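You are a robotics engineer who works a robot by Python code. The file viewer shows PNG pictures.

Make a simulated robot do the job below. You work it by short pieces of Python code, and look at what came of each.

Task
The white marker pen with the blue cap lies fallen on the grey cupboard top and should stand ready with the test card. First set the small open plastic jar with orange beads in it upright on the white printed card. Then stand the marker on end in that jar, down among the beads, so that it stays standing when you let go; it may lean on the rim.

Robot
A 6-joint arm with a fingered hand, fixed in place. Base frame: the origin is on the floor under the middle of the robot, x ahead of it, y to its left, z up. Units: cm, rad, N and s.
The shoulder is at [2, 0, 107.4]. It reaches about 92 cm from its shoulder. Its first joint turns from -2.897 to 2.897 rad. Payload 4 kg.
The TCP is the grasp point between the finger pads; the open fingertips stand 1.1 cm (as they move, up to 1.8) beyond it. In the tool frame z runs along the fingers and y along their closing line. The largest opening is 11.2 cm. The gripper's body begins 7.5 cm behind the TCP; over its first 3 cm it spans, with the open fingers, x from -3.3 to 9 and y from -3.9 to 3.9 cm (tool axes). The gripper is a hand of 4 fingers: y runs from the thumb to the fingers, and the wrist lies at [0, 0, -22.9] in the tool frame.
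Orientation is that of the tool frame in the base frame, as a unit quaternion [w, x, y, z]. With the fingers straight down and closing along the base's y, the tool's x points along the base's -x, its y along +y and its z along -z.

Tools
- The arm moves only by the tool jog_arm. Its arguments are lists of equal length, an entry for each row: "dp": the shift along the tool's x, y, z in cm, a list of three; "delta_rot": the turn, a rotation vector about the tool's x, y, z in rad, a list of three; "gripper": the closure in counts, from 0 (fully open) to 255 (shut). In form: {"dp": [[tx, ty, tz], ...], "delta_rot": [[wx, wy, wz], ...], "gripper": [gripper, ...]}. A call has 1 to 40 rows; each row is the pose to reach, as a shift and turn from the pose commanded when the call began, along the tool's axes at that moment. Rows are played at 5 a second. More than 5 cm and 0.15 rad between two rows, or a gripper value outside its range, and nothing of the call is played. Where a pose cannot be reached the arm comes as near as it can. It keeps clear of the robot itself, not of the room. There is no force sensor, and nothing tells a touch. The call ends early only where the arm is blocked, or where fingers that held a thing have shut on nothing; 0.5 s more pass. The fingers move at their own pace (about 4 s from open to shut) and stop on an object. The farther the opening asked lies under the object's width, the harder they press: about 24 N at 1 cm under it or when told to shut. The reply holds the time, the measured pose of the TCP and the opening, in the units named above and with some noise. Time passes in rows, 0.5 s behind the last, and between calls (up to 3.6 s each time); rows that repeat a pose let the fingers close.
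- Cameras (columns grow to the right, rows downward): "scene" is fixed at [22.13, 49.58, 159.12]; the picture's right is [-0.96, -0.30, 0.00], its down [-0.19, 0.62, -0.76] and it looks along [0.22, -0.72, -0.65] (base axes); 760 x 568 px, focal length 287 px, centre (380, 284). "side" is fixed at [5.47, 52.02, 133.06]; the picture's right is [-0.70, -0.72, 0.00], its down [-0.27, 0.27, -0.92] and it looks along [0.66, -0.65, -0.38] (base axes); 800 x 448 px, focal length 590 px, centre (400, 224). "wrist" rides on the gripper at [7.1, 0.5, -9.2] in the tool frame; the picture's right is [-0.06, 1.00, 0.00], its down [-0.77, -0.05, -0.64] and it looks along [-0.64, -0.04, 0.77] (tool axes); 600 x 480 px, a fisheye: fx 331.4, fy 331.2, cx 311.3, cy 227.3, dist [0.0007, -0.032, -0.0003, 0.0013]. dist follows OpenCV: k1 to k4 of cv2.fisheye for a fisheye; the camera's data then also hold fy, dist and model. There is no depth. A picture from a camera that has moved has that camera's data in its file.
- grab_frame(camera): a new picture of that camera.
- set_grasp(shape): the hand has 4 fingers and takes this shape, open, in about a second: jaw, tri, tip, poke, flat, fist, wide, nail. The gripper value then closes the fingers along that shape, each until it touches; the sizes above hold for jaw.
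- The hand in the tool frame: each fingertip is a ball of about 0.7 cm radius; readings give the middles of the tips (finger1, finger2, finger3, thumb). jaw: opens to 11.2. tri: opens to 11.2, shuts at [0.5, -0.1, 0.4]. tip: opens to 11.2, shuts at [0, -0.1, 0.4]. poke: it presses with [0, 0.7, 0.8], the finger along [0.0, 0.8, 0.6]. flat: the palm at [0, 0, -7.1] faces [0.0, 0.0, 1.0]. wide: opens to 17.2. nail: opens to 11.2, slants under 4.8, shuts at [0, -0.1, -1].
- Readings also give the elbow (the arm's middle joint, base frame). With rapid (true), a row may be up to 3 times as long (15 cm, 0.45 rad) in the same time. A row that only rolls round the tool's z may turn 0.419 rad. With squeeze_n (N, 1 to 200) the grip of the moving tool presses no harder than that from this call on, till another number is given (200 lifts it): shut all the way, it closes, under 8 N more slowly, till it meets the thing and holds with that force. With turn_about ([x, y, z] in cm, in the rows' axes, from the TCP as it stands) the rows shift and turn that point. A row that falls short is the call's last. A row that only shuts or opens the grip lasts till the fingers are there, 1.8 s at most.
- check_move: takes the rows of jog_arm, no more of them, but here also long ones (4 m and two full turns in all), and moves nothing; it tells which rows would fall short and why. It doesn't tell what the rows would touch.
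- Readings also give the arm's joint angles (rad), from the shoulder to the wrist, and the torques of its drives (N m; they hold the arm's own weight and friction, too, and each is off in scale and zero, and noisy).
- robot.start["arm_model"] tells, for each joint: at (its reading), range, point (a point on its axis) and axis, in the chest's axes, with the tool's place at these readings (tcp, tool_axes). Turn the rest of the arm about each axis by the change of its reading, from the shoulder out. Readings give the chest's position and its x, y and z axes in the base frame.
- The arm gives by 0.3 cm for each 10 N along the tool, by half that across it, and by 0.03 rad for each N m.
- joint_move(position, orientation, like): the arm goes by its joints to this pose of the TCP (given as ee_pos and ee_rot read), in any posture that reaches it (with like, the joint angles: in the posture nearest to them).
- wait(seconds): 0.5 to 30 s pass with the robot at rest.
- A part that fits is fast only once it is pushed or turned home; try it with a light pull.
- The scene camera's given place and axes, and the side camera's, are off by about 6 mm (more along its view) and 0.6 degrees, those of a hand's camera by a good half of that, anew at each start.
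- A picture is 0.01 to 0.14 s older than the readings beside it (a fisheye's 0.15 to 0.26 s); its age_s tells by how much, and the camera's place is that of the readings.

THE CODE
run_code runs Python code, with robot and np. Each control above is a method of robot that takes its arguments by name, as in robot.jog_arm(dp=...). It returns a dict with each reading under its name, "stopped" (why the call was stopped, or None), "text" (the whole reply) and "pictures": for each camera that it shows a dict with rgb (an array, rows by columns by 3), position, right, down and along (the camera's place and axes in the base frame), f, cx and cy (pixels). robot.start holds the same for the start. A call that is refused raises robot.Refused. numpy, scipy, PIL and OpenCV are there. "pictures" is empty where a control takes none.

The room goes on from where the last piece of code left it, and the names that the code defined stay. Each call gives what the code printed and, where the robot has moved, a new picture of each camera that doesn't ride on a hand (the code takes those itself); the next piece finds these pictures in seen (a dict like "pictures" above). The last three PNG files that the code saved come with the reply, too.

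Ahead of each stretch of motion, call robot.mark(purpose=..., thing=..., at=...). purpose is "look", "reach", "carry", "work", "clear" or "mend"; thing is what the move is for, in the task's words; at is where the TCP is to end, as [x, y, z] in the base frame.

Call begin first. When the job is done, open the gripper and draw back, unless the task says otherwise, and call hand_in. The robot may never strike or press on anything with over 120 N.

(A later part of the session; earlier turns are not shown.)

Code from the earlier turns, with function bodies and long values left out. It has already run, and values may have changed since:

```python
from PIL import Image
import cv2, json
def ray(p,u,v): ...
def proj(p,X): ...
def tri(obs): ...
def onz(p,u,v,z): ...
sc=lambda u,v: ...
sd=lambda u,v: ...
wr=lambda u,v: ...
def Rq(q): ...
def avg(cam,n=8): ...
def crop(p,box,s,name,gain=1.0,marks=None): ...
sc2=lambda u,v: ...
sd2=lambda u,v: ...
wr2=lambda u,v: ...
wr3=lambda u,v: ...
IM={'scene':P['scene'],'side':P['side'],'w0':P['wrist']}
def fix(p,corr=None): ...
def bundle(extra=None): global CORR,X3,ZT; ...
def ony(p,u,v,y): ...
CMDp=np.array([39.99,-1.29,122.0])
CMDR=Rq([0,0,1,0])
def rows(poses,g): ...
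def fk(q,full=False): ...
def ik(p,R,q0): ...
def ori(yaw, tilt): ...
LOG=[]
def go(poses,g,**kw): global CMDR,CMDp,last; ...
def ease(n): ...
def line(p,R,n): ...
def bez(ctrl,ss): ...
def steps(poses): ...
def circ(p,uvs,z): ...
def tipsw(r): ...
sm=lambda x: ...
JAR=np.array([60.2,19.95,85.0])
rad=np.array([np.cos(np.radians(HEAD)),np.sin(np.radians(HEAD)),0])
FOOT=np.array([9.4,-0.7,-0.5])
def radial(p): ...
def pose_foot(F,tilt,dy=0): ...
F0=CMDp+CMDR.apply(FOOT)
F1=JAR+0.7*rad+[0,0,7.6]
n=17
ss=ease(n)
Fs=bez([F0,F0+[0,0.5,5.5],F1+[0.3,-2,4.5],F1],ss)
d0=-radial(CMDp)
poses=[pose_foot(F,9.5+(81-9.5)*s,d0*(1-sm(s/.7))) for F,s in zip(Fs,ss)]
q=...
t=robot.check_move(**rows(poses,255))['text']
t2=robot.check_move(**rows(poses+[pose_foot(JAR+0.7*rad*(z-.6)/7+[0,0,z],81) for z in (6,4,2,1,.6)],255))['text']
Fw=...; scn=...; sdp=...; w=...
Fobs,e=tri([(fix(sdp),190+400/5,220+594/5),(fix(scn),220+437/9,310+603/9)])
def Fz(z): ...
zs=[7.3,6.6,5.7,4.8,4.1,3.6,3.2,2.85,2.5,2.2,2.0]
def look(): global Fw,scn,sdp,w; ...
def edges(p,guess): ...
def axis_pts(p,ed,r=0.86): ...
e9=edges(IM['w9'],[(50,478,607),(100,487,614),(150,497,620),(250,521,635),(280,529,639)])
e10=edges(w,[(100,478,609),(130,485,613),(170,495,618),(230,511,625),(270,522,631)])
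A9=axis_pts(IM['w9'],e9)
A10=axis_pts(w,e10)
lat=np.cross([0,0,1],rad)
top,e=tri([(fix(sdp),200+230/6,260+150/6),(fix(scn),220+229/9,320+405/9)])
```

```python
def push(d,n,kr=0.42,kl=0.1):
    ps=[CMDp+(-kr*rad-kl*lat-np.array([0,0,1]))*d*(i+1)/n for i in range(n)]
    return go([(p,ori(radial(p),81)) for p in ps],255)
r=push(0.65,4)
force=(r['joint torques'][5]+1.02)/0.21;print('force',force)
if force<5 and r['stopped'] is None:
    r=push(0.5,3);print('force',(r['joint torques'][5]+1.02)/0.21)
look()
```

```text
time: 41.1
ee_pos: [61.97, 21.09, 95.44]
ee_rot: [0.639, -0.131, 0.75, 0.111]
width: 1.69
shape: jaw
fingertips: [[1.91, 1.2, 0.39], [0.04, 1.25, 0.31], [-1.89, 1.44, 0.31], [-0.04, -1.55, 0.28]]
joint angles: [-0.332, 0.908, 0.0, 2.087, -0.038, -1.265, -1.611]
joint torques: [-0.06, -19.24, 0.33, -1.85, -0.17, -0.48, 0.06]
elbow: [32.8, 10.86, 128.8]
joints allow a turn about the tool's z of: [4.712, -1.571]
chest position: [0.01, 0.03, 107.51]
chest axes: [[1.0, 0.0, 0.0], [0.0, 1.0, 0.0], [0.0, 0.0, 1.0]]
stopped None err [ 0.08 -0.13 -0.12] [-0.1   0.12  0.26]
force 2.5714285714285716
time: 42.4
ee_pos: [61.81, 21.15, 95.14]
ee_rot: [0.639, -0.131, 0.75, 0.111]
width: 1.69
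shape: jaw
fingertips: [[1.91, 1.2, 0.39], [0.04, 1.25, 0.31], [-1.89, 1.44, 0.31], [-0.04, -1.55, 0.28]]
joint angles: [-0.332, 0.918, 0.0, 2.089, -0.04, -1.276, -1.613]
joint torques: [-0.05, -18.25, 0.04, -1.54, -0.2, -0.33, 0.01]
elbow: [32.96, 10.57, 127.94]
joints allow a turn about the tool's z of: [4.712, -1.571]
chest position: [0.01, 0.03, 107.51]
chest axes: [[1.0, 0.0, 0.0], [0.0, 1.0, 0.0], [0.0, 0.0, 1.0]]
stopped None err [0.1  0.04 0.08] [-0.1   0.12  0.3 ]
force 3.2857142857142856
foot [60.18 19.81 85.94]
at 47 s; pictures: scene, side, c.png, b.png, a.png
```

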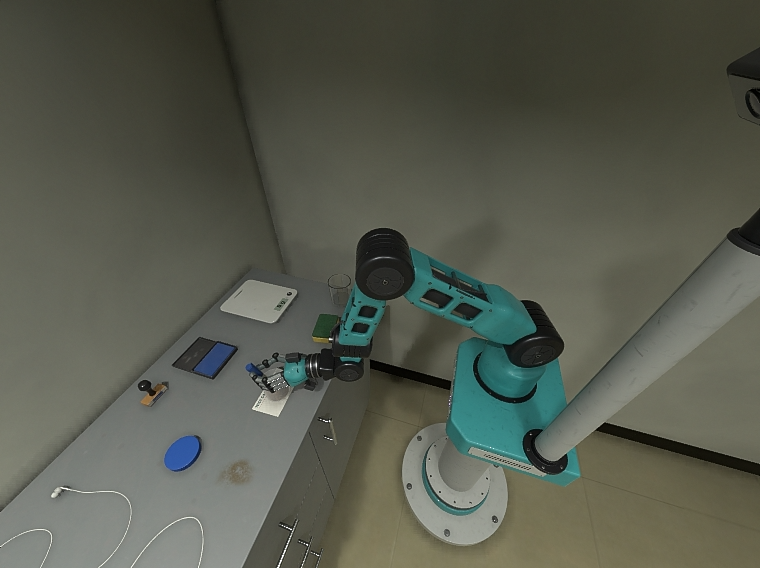

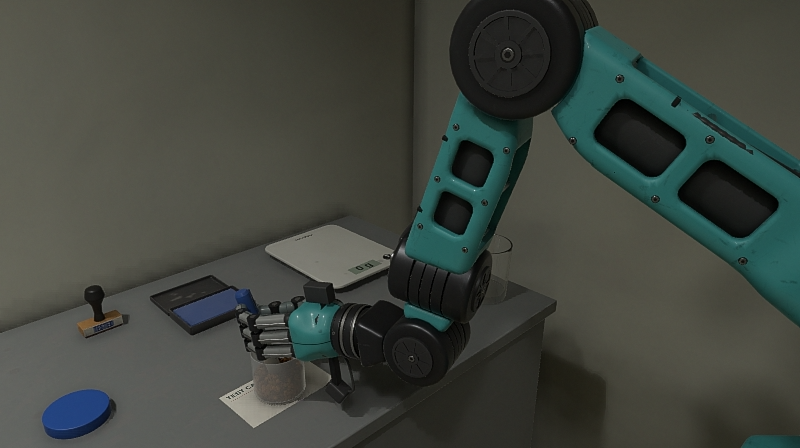

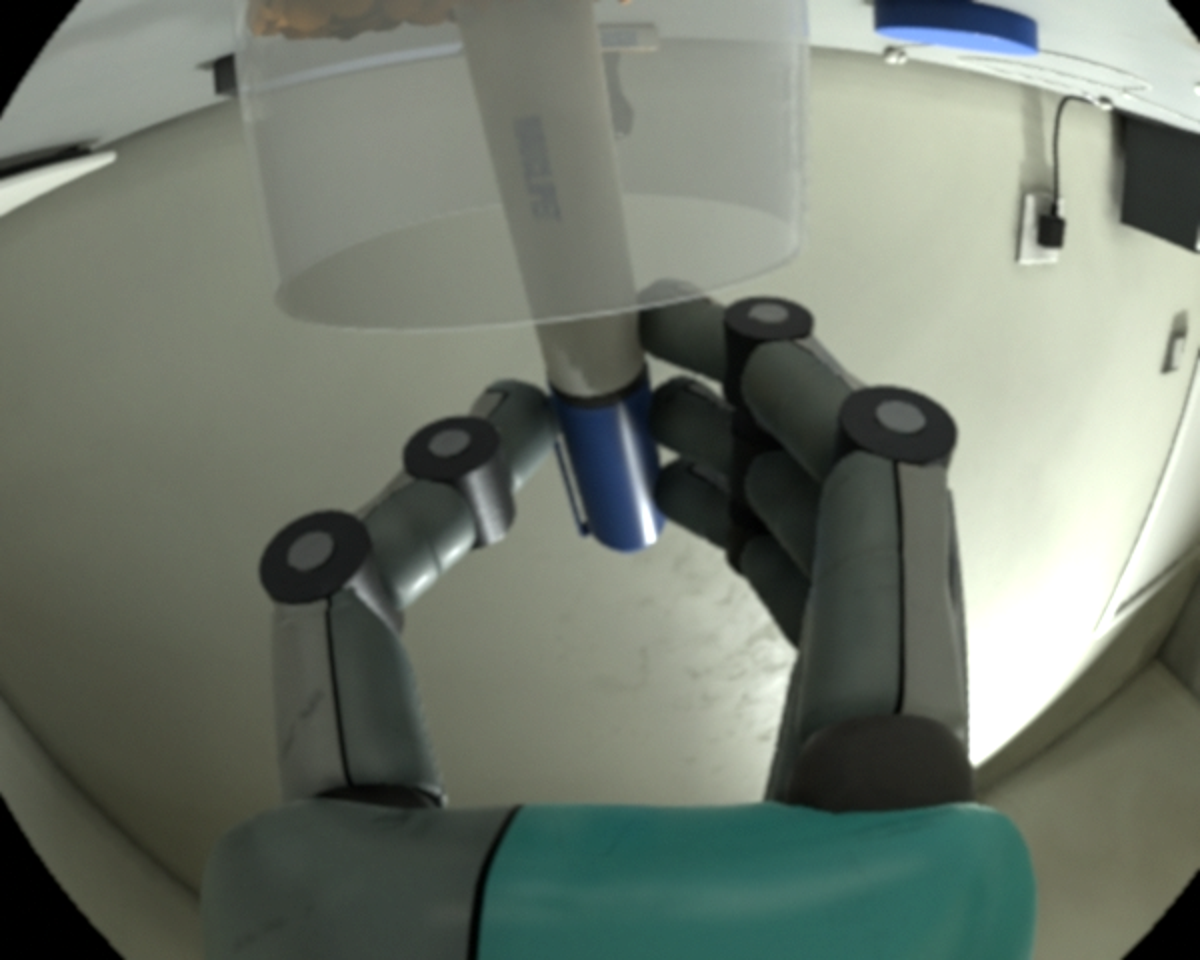

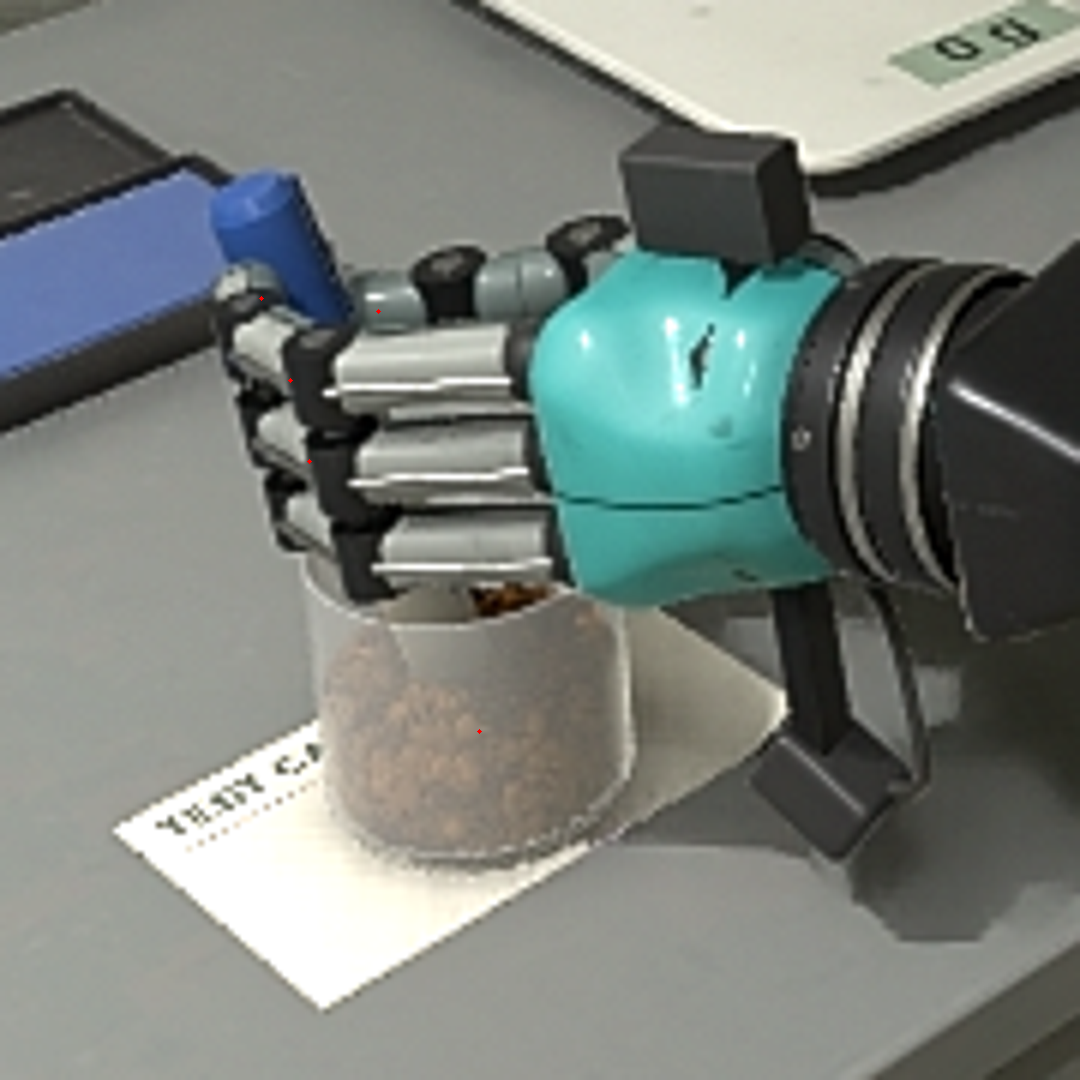

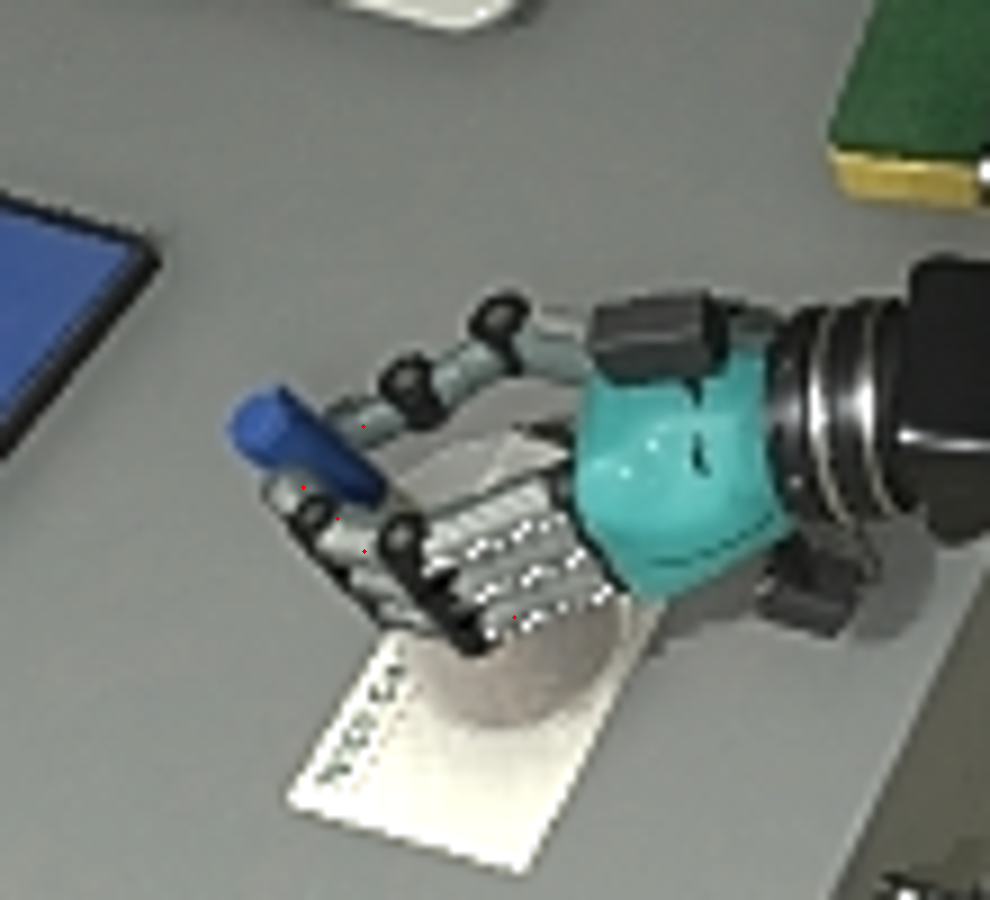

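```python
r=push(0.38,2,kr=0.28,kl=0.08);print('force',(r['joint torques'][5]+1.02)/0.21)
IM['w11']=w
look()
```

```text
time: 52.1
ee_pos: [61.81, 20.93, 95.01]
ee_rot: [0.642, -0.13, 0.747, 0.112]
width: 1.74
shape: jaw
fingertips: [[1.91, 1.21, 0.34], [0.04, 1.25, 0.31], [-1.89, 1.44, 0.31], [-0.04, -1.55, 0.28]]
joint angles: [-0.323, 0.923, 0.0, 2.091, -0.072, -1.292, -1.644]
joint torques: [-0.42, -14.9, 0.13, 0.67, -0.08, 1.0, -0.01]
elbow: [33.47, 10.74, 127.84]
joints allow a turn about the tool's z of: [4.712, -1.571]
chest position: [0.0, 0.03, 107.51]
chest axes: [[1.0, 0.0, 0.0001], [0.0, 1.0, 0.0], [-0.0001, 0.0, 1.0]]
stopped None err [ 0.19 -0.12  0.33] [ 0.14 -0.33  0.32]
force 9.619047619047619
foot [60.25 19.63 85.79]
at 57 s; pictures: scene, side, c.png, b.png, a.png
```

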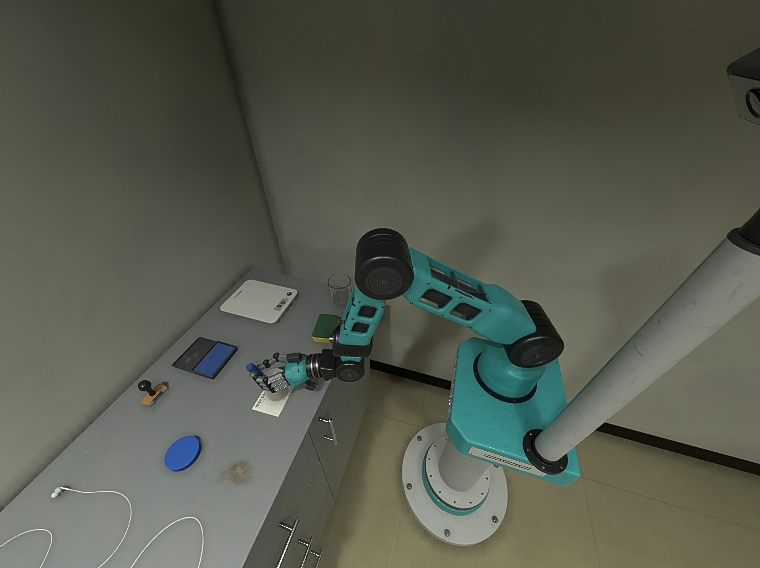

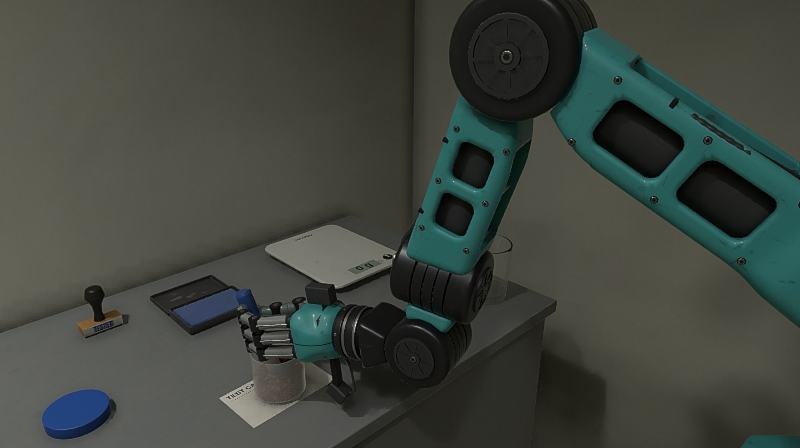

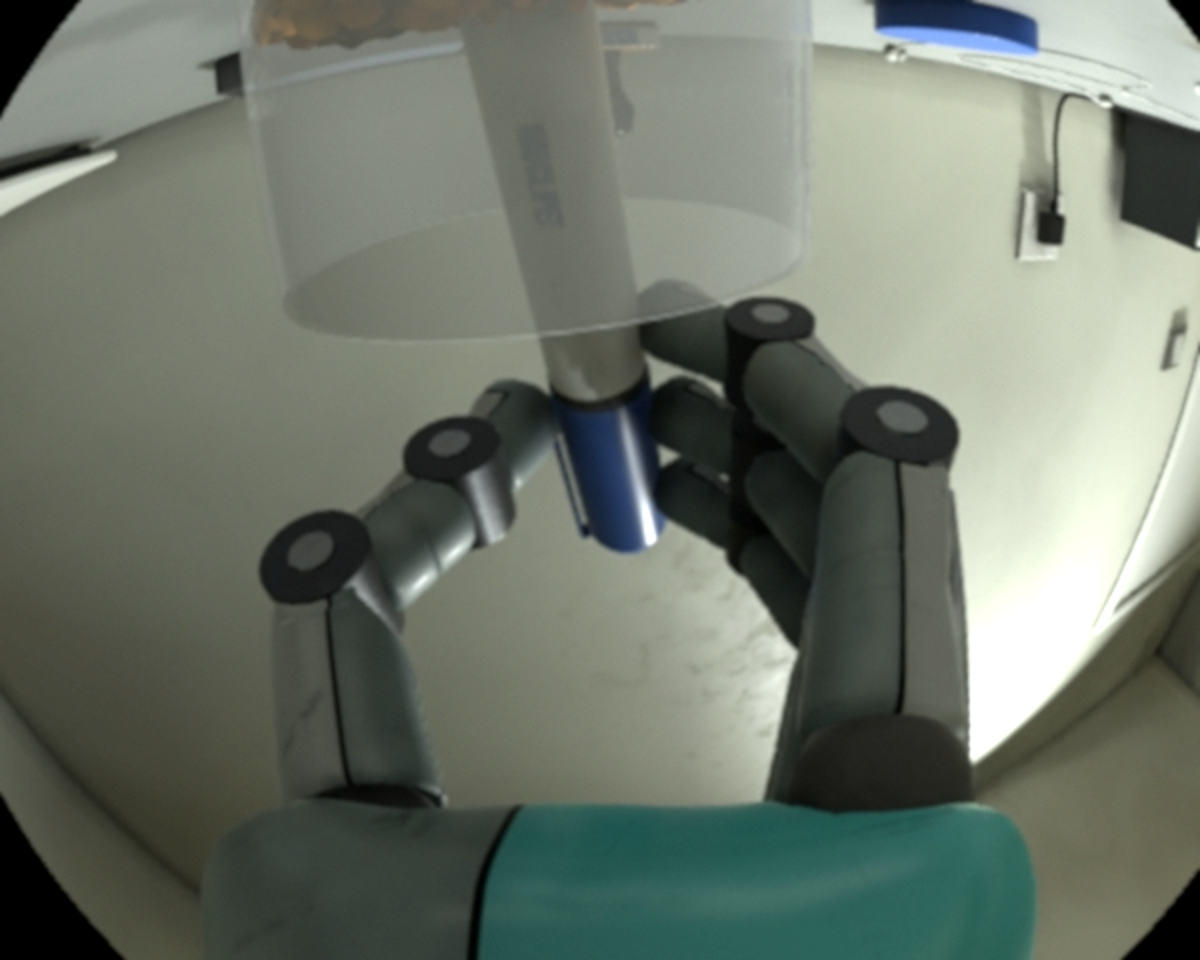

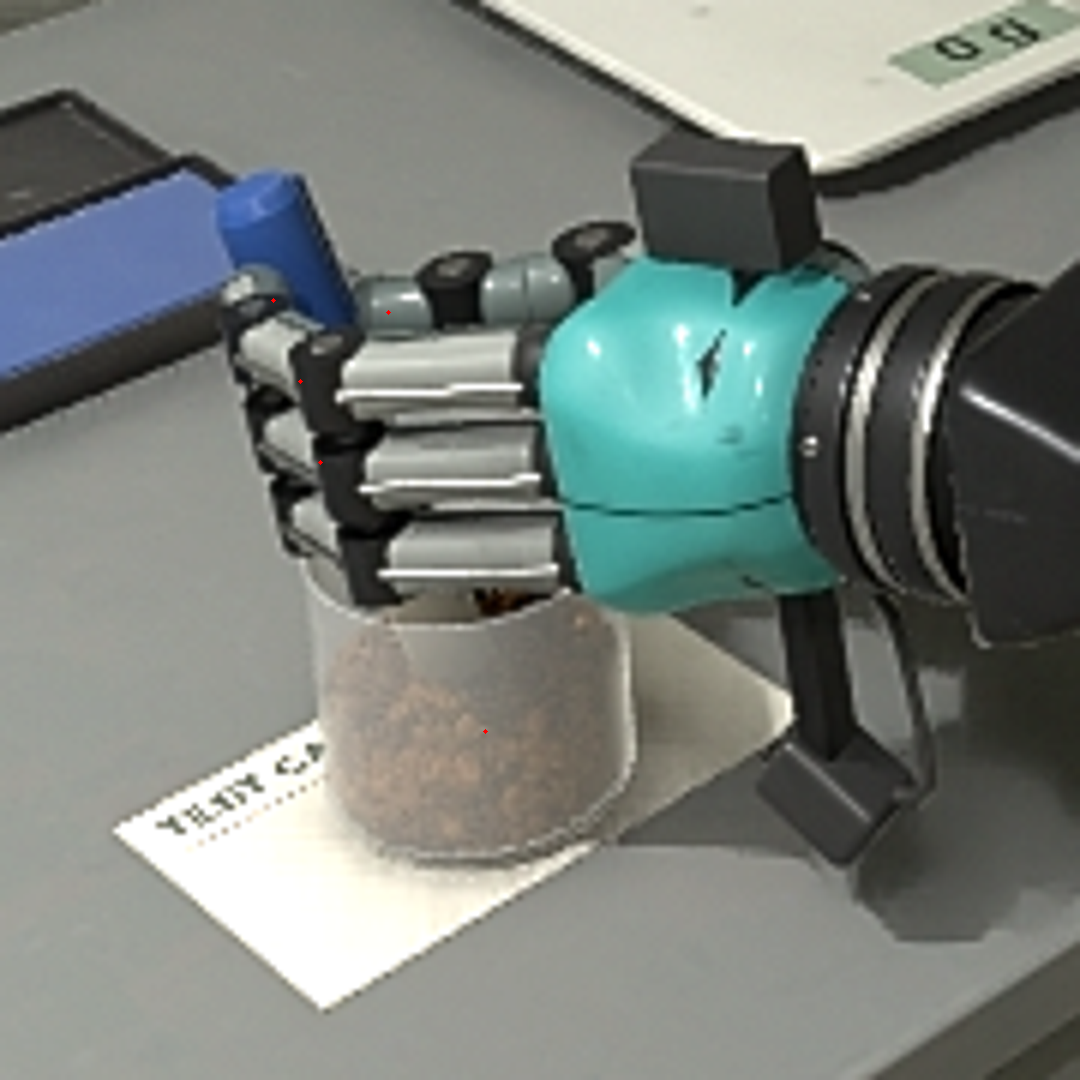

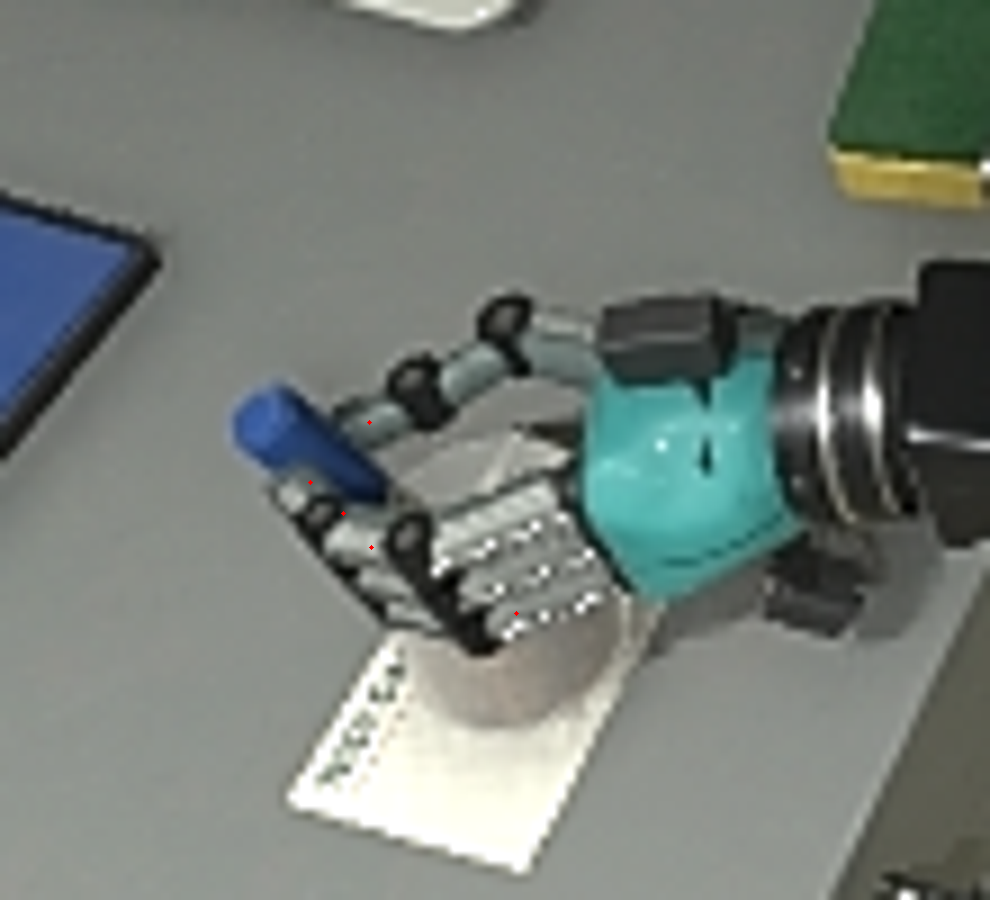

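```python
p=CMDp+[0.08,0,0.25]
robot.mark(purpose='clear',thing='white marker pen with the blue cap',at=p.tolist())
go([(p,CMDR)]*3,[255,200,135])
look()
```

```text
time: 59.6
ee_pos: [61.68, 21.15, 94.93]
ee_rot: [0.639, -0.13, 0.75, 0.111]
width: 5.15
shape: jaw
fingertips: [[1.93, 3.29, 0.46], [0.05, 3.18, 0.38], [-1.9, 3.38, 0.49], [0.02, -3.4, 0.29]]
joint angles: [-0.325, 0.922, 0.0, 2.091, -0.066, -1.285, -1.637]
joint torques: [0.05, -20.63, 0.16, -2.4, -0.15, -0.85, 0.03]
elbow: [33.47, 10.74, 127.84]
joints allow a turn about the tool's z of: [4.712, -1.571]
chest position: [0.01, 0.03, 107.51]
chest axes: [[1.0, 0.0, 0.0], [0.0, 1.0, 0.0], [0.0, 0.0, 1.0]]
stopped None err [-0.02  0.1   0.  ] [-0.03  0.13  0.24]
foot [60.04 19.83 85.73]
at 60 s; pictures: scene, side, c.png, b.png, a.png
```

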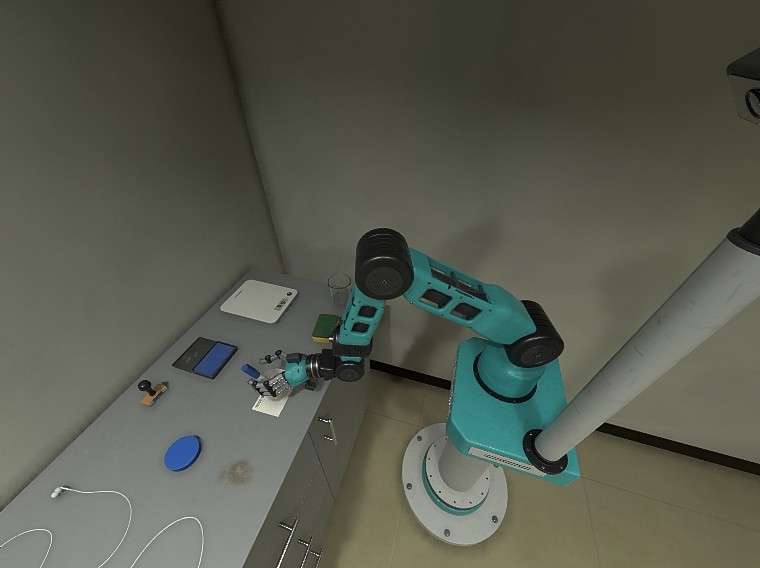

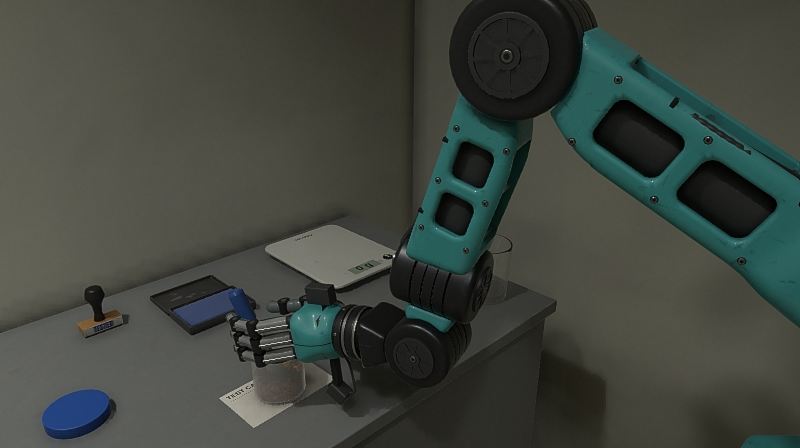

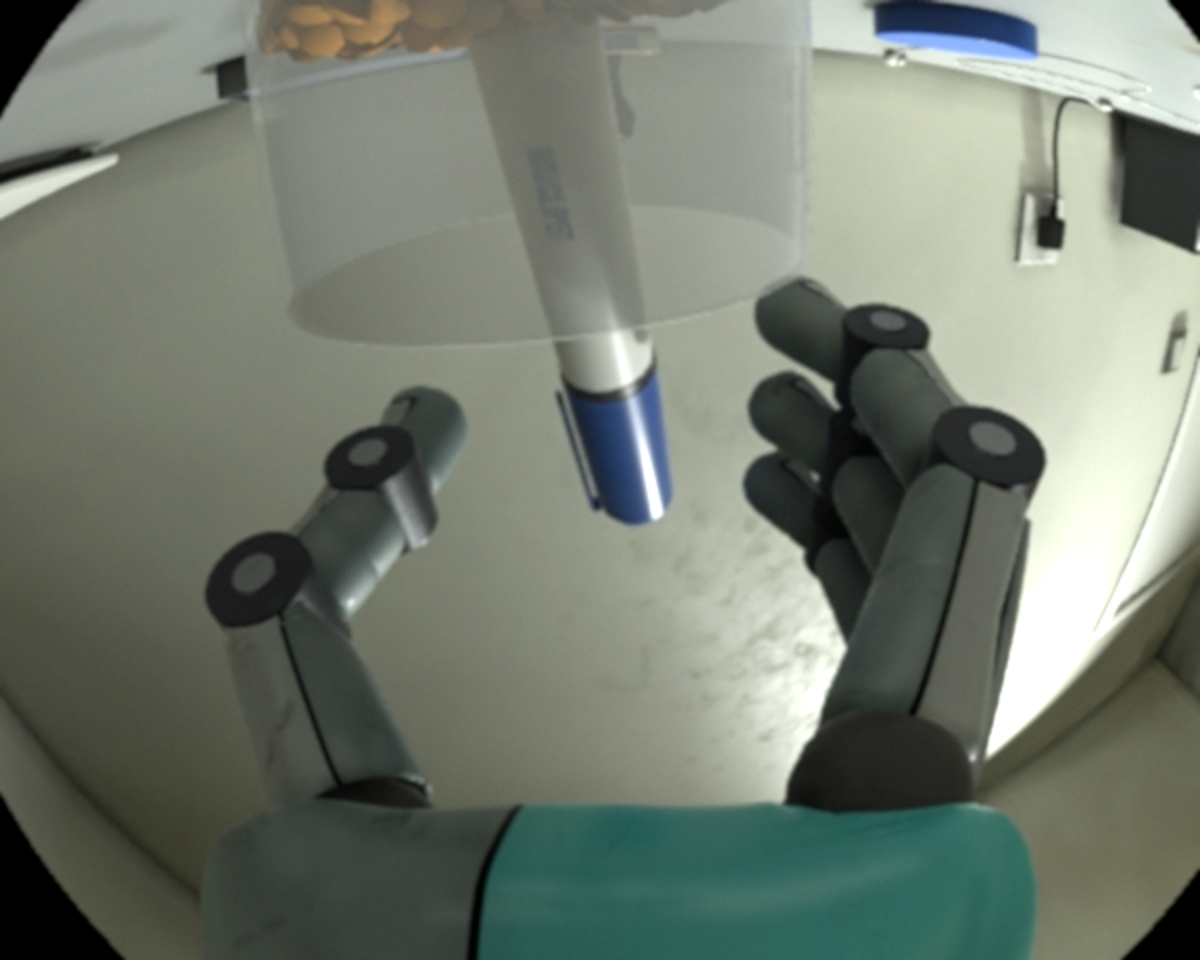

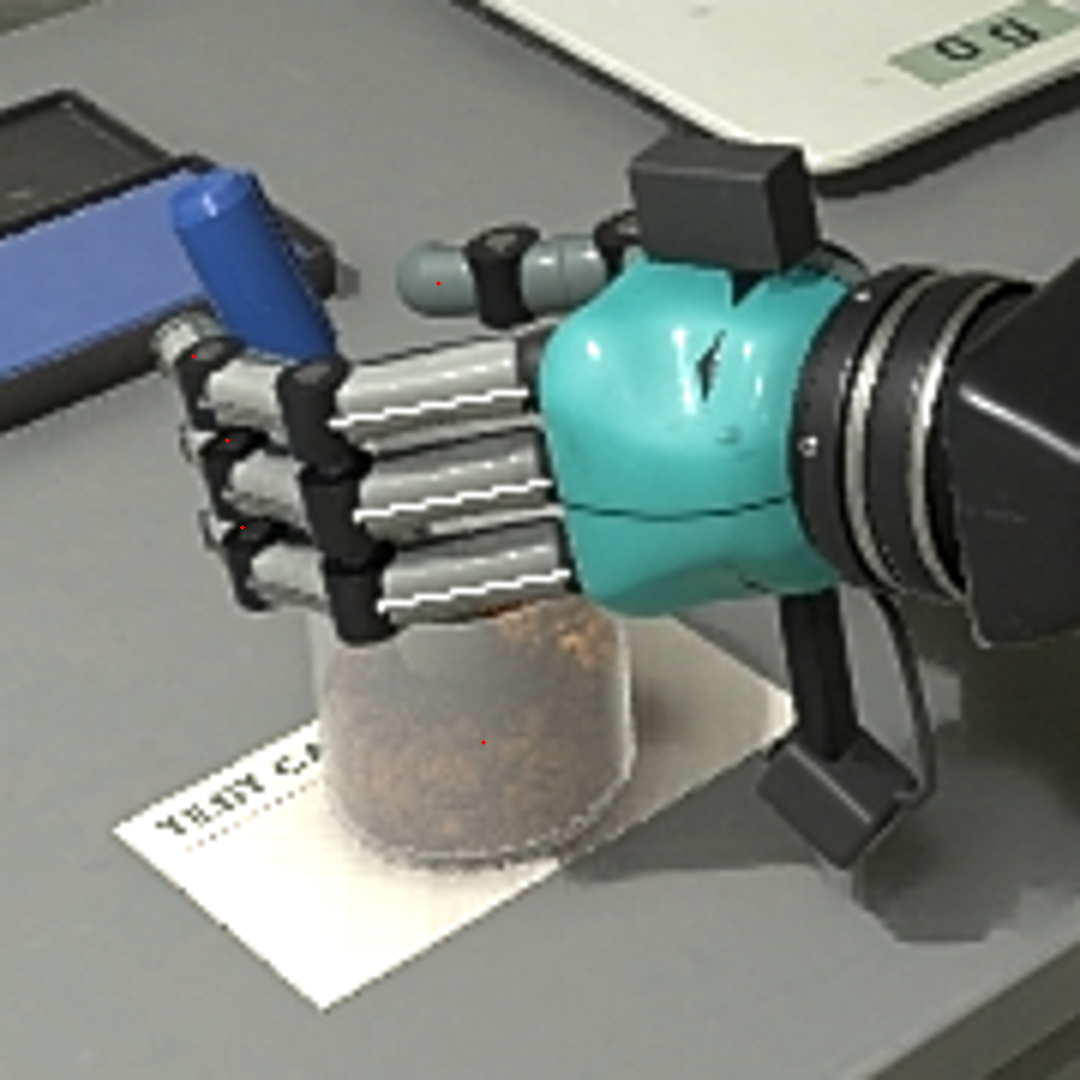

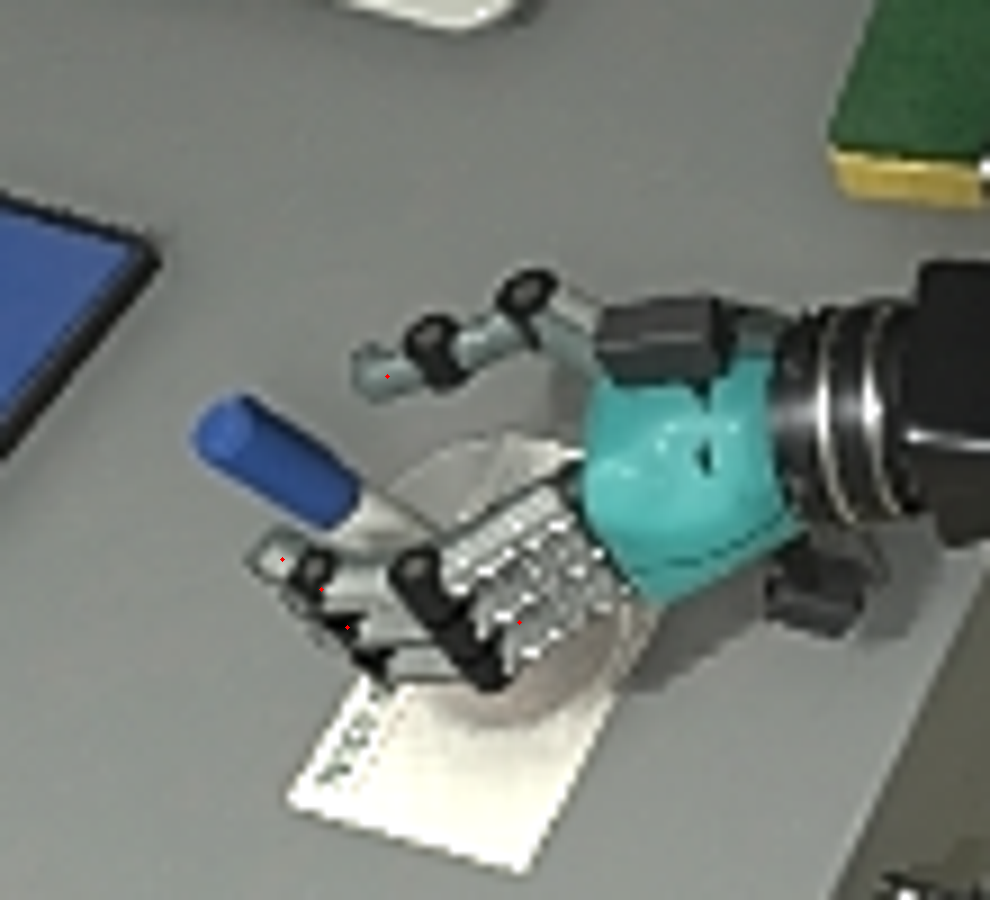

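```python
tgt=CMDp-11*rad+[0,0,13];n=13;ss=ease(n)
ps=bez([CMDp,CMDp-6*rad+[0,0,3],tgt],ss)
poses=[(p,ori(radial(p),81-31*s)) for p,s in zip(ps,ss)]
gs=np.linspace(125,0,n)
t=robot.check_move(**rows(poses,gs))['text'];print(steps(poses),t)
if 'every row' in t:
    robot.mark(purpose='clear',thing='white marker pen with the blue cap',at=tgt.tolist())
    go(poses,gs)
    w,_=avg('wrist',2);sdp,_=avg('side',3);scn,_=avg('scene',3)
    crop(w,(0,0,600,480),2,'c.png',1.2)
    crop(sdp,(200,260,380,440),6,'b.png',1.6)
    crop(scn,(220,320,330,420),9,'a.png',1.3)
```

```text
(np.float64(2.128712711014577), 0.06521699290408048) every row is in reach
fingertips at the last pose, as now bent (base frame): [[49.3, 20.3, 106.2], [50.5, 20.7, 107.7], [51.6, 21.1, 109.1], [52.6, 14.4, 107.7]]
time: 63.1
ee_pos: [51.22, 17.45, 108.01]
ee_rot: [0.417, -0.153, 0.893, 0.07]
width: 10.11
shape: jaw
fingertips: [[1.89, 5.85, 0.51], [0.02, 5.89, 0.45], [-1.87, 6.0, 0.44], [-0.02, -5.96, 0.28]]
joint angles: [-0.344, 0.248, 0.0, 2.227, 0.005, -0.204, -1.567]
joint torques: [-0.13, -11.96, 0.31, -5.07, 0.01, -0.7, 0.1]
elbow: [14.4, 4.42, 144.26]
joints allow a turn about the tool's z of: [4.538, -1.396]
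chest position: [0.01, 0.03, 107.51]
chest axes: [[1.0, 0.0, 0.0], [0.0, 1.0, 0.0], [0.0, 0.0, 1.0]]
stopped None err [-0.07 -0.03  0.08] [-0.13 -0.08 -0.15]
at 65 s; pictures: scene, side, c.png, b.png, a.png
```

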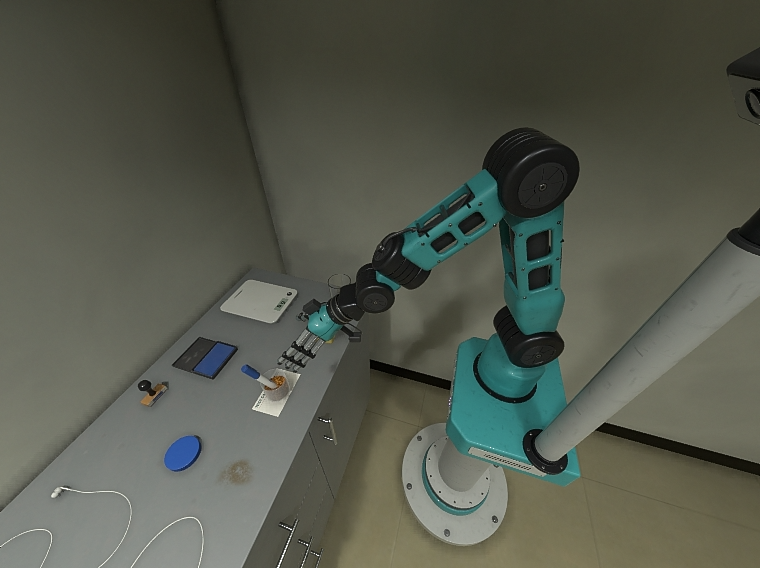

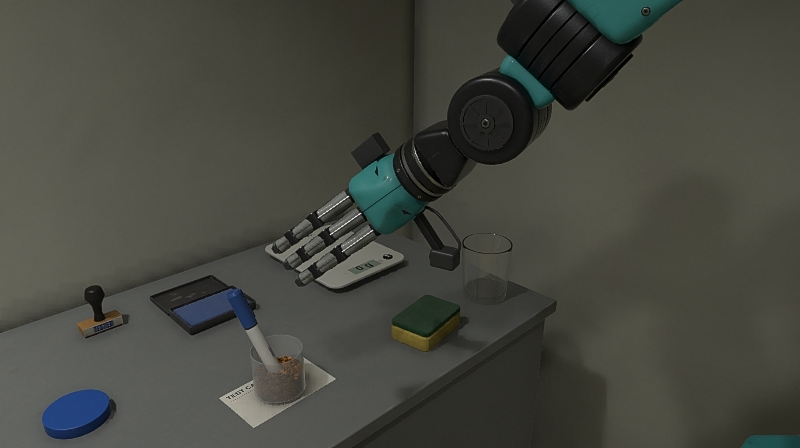

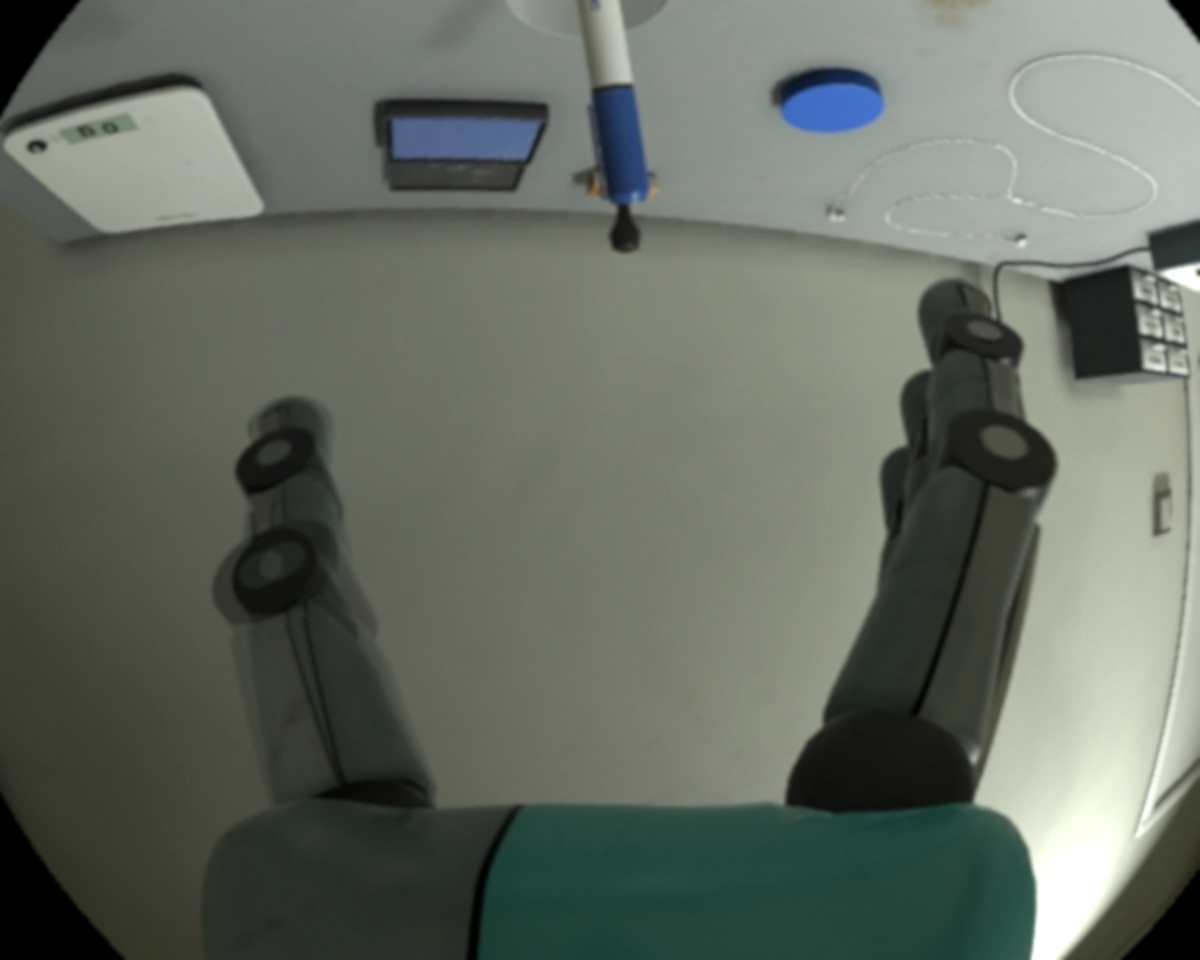

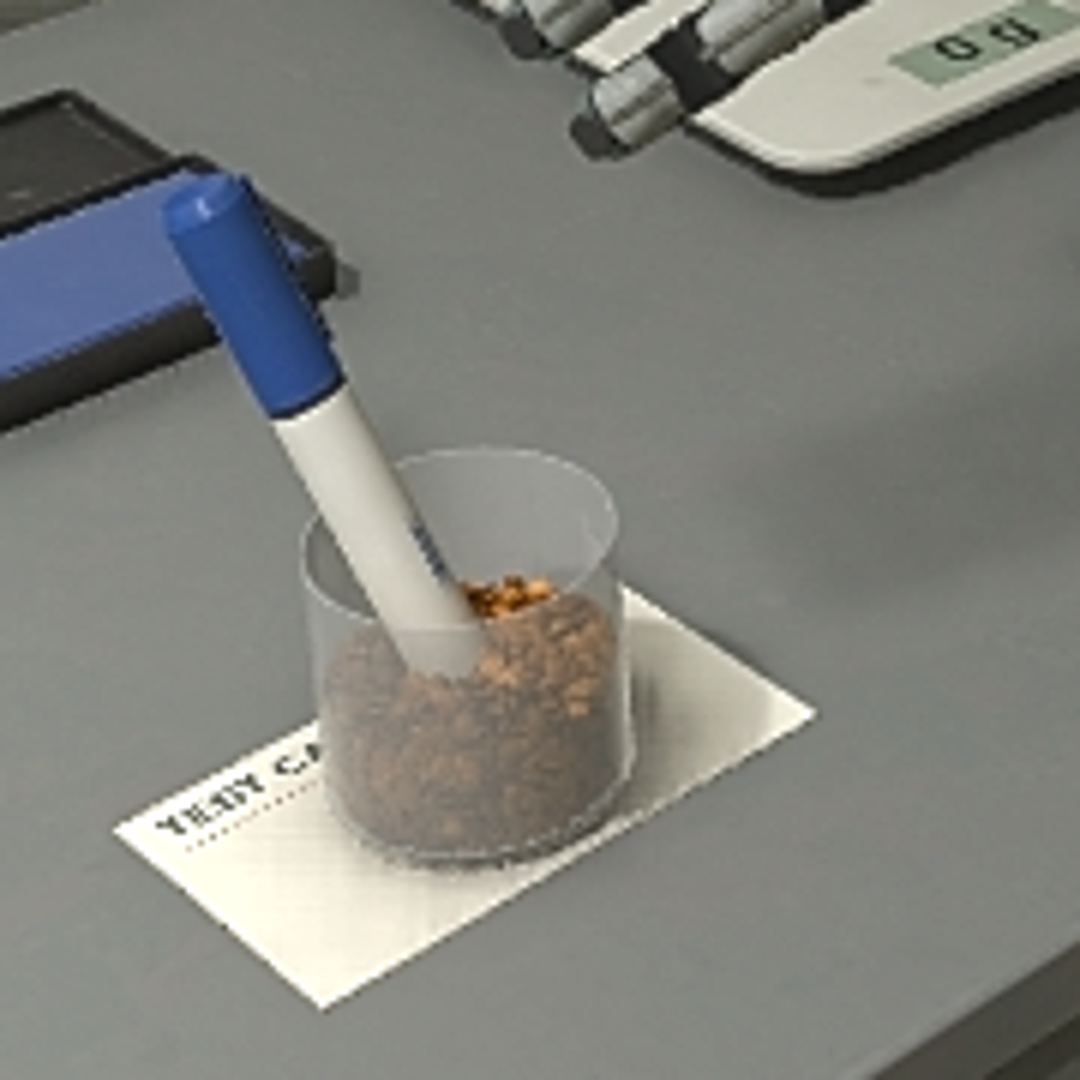

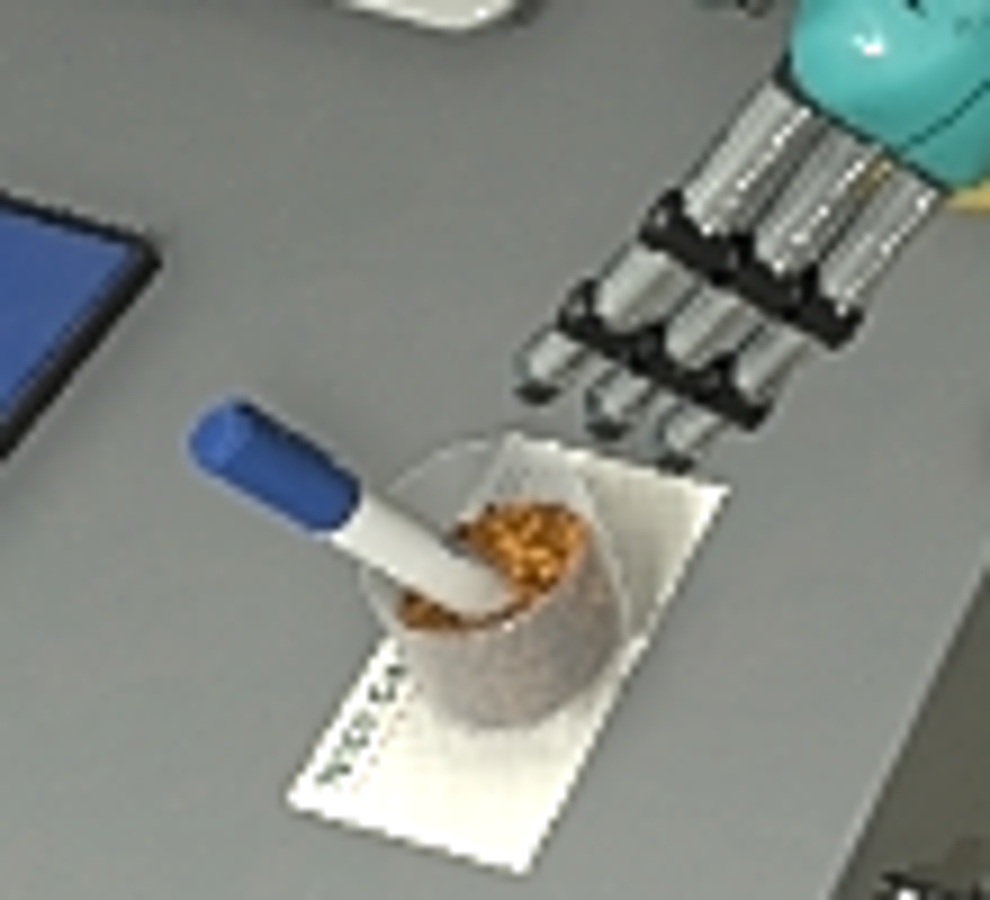

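```python
top,e=tri([(fix(sdp),200+203/6,260+200/6),(fix(scn),220+216/9,320+437/9),(fix(w),630/2,194/2)])
mid,e2=tri([(fix(sdp),200+305/6,260+393/6),(fix(scn),220+336/9,320+503/9),(fix(w),613/2,92/2)])
ax=(top-mid)/np.linalg.norm(top-mid);print(top,e,mid,e2,'lean',np.degrees(np.arccos(ax[2])),'foot',top-13.7*ax-JAR,'at rim',top-ax*(top[2]-91)/ax[2]-JAR)
s0,w0=sdp,w
print(robot.wait(seconds=4)['text'])
sdp,_=avg('side',3);w,_=avg('wrist',2)
def ov(a,b,box,s,name): Image.fromarray(np.clip(1.6*np.dstack([a['rgb'][...,0],b['rgb'][...,0],b['rgb'][...,0]]).astype(float),0,255).astype(np.uint8)).crop(box).resize(((box[2]-box[0])*s,(box[3]-box[1])*s),Image.BICUBIC).save(name)
ov(s0,sdp,(200,270,340,430),6,'a.png');ov(IM['side'],sdp,(0,190,600,448),2,'b.png')
```

```text
[64.22 22.6  98.13] [0.08, 0.06, 0.05] [62.6  21.62 94.05] [0.07, 0.03, 0.08] lean 24.816232859605815 foot [-0.91 -0.32  0.7 ] at rim [1.19 0.94 6.  ]
time: 68.8
ee_pos: [51.23, 17.46, 108.01]
ee_rot: [0.417, -0.153, 0.893, 0.07]
width: 11.21
shape: jaw
fingertips: [[1.87, 6.28, 0.45], [-0.02, 6.22, 0.39], [-1.88, 6.29, 0.47], [0.03, -6.41, 0.35]]
joint angles: [-0.344, 0.248, 0.0, 2.227, 0.005, -0.206, -1.567]
joint torques: [-0.14, -11.99, 0.38, -4.73, -0.1, -0.67, 0.07]
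elbow: [14.4, 4.42, 144.26]
chest position: [0.01, 0.03, 107.51]
chest axes: [[1.0, 0.0, 0.0], [0.0, 1.0, 0.0], [0.0, 0.0, 1.0]]
at 69 s; pictures: scene, side, a.png, b.png
```

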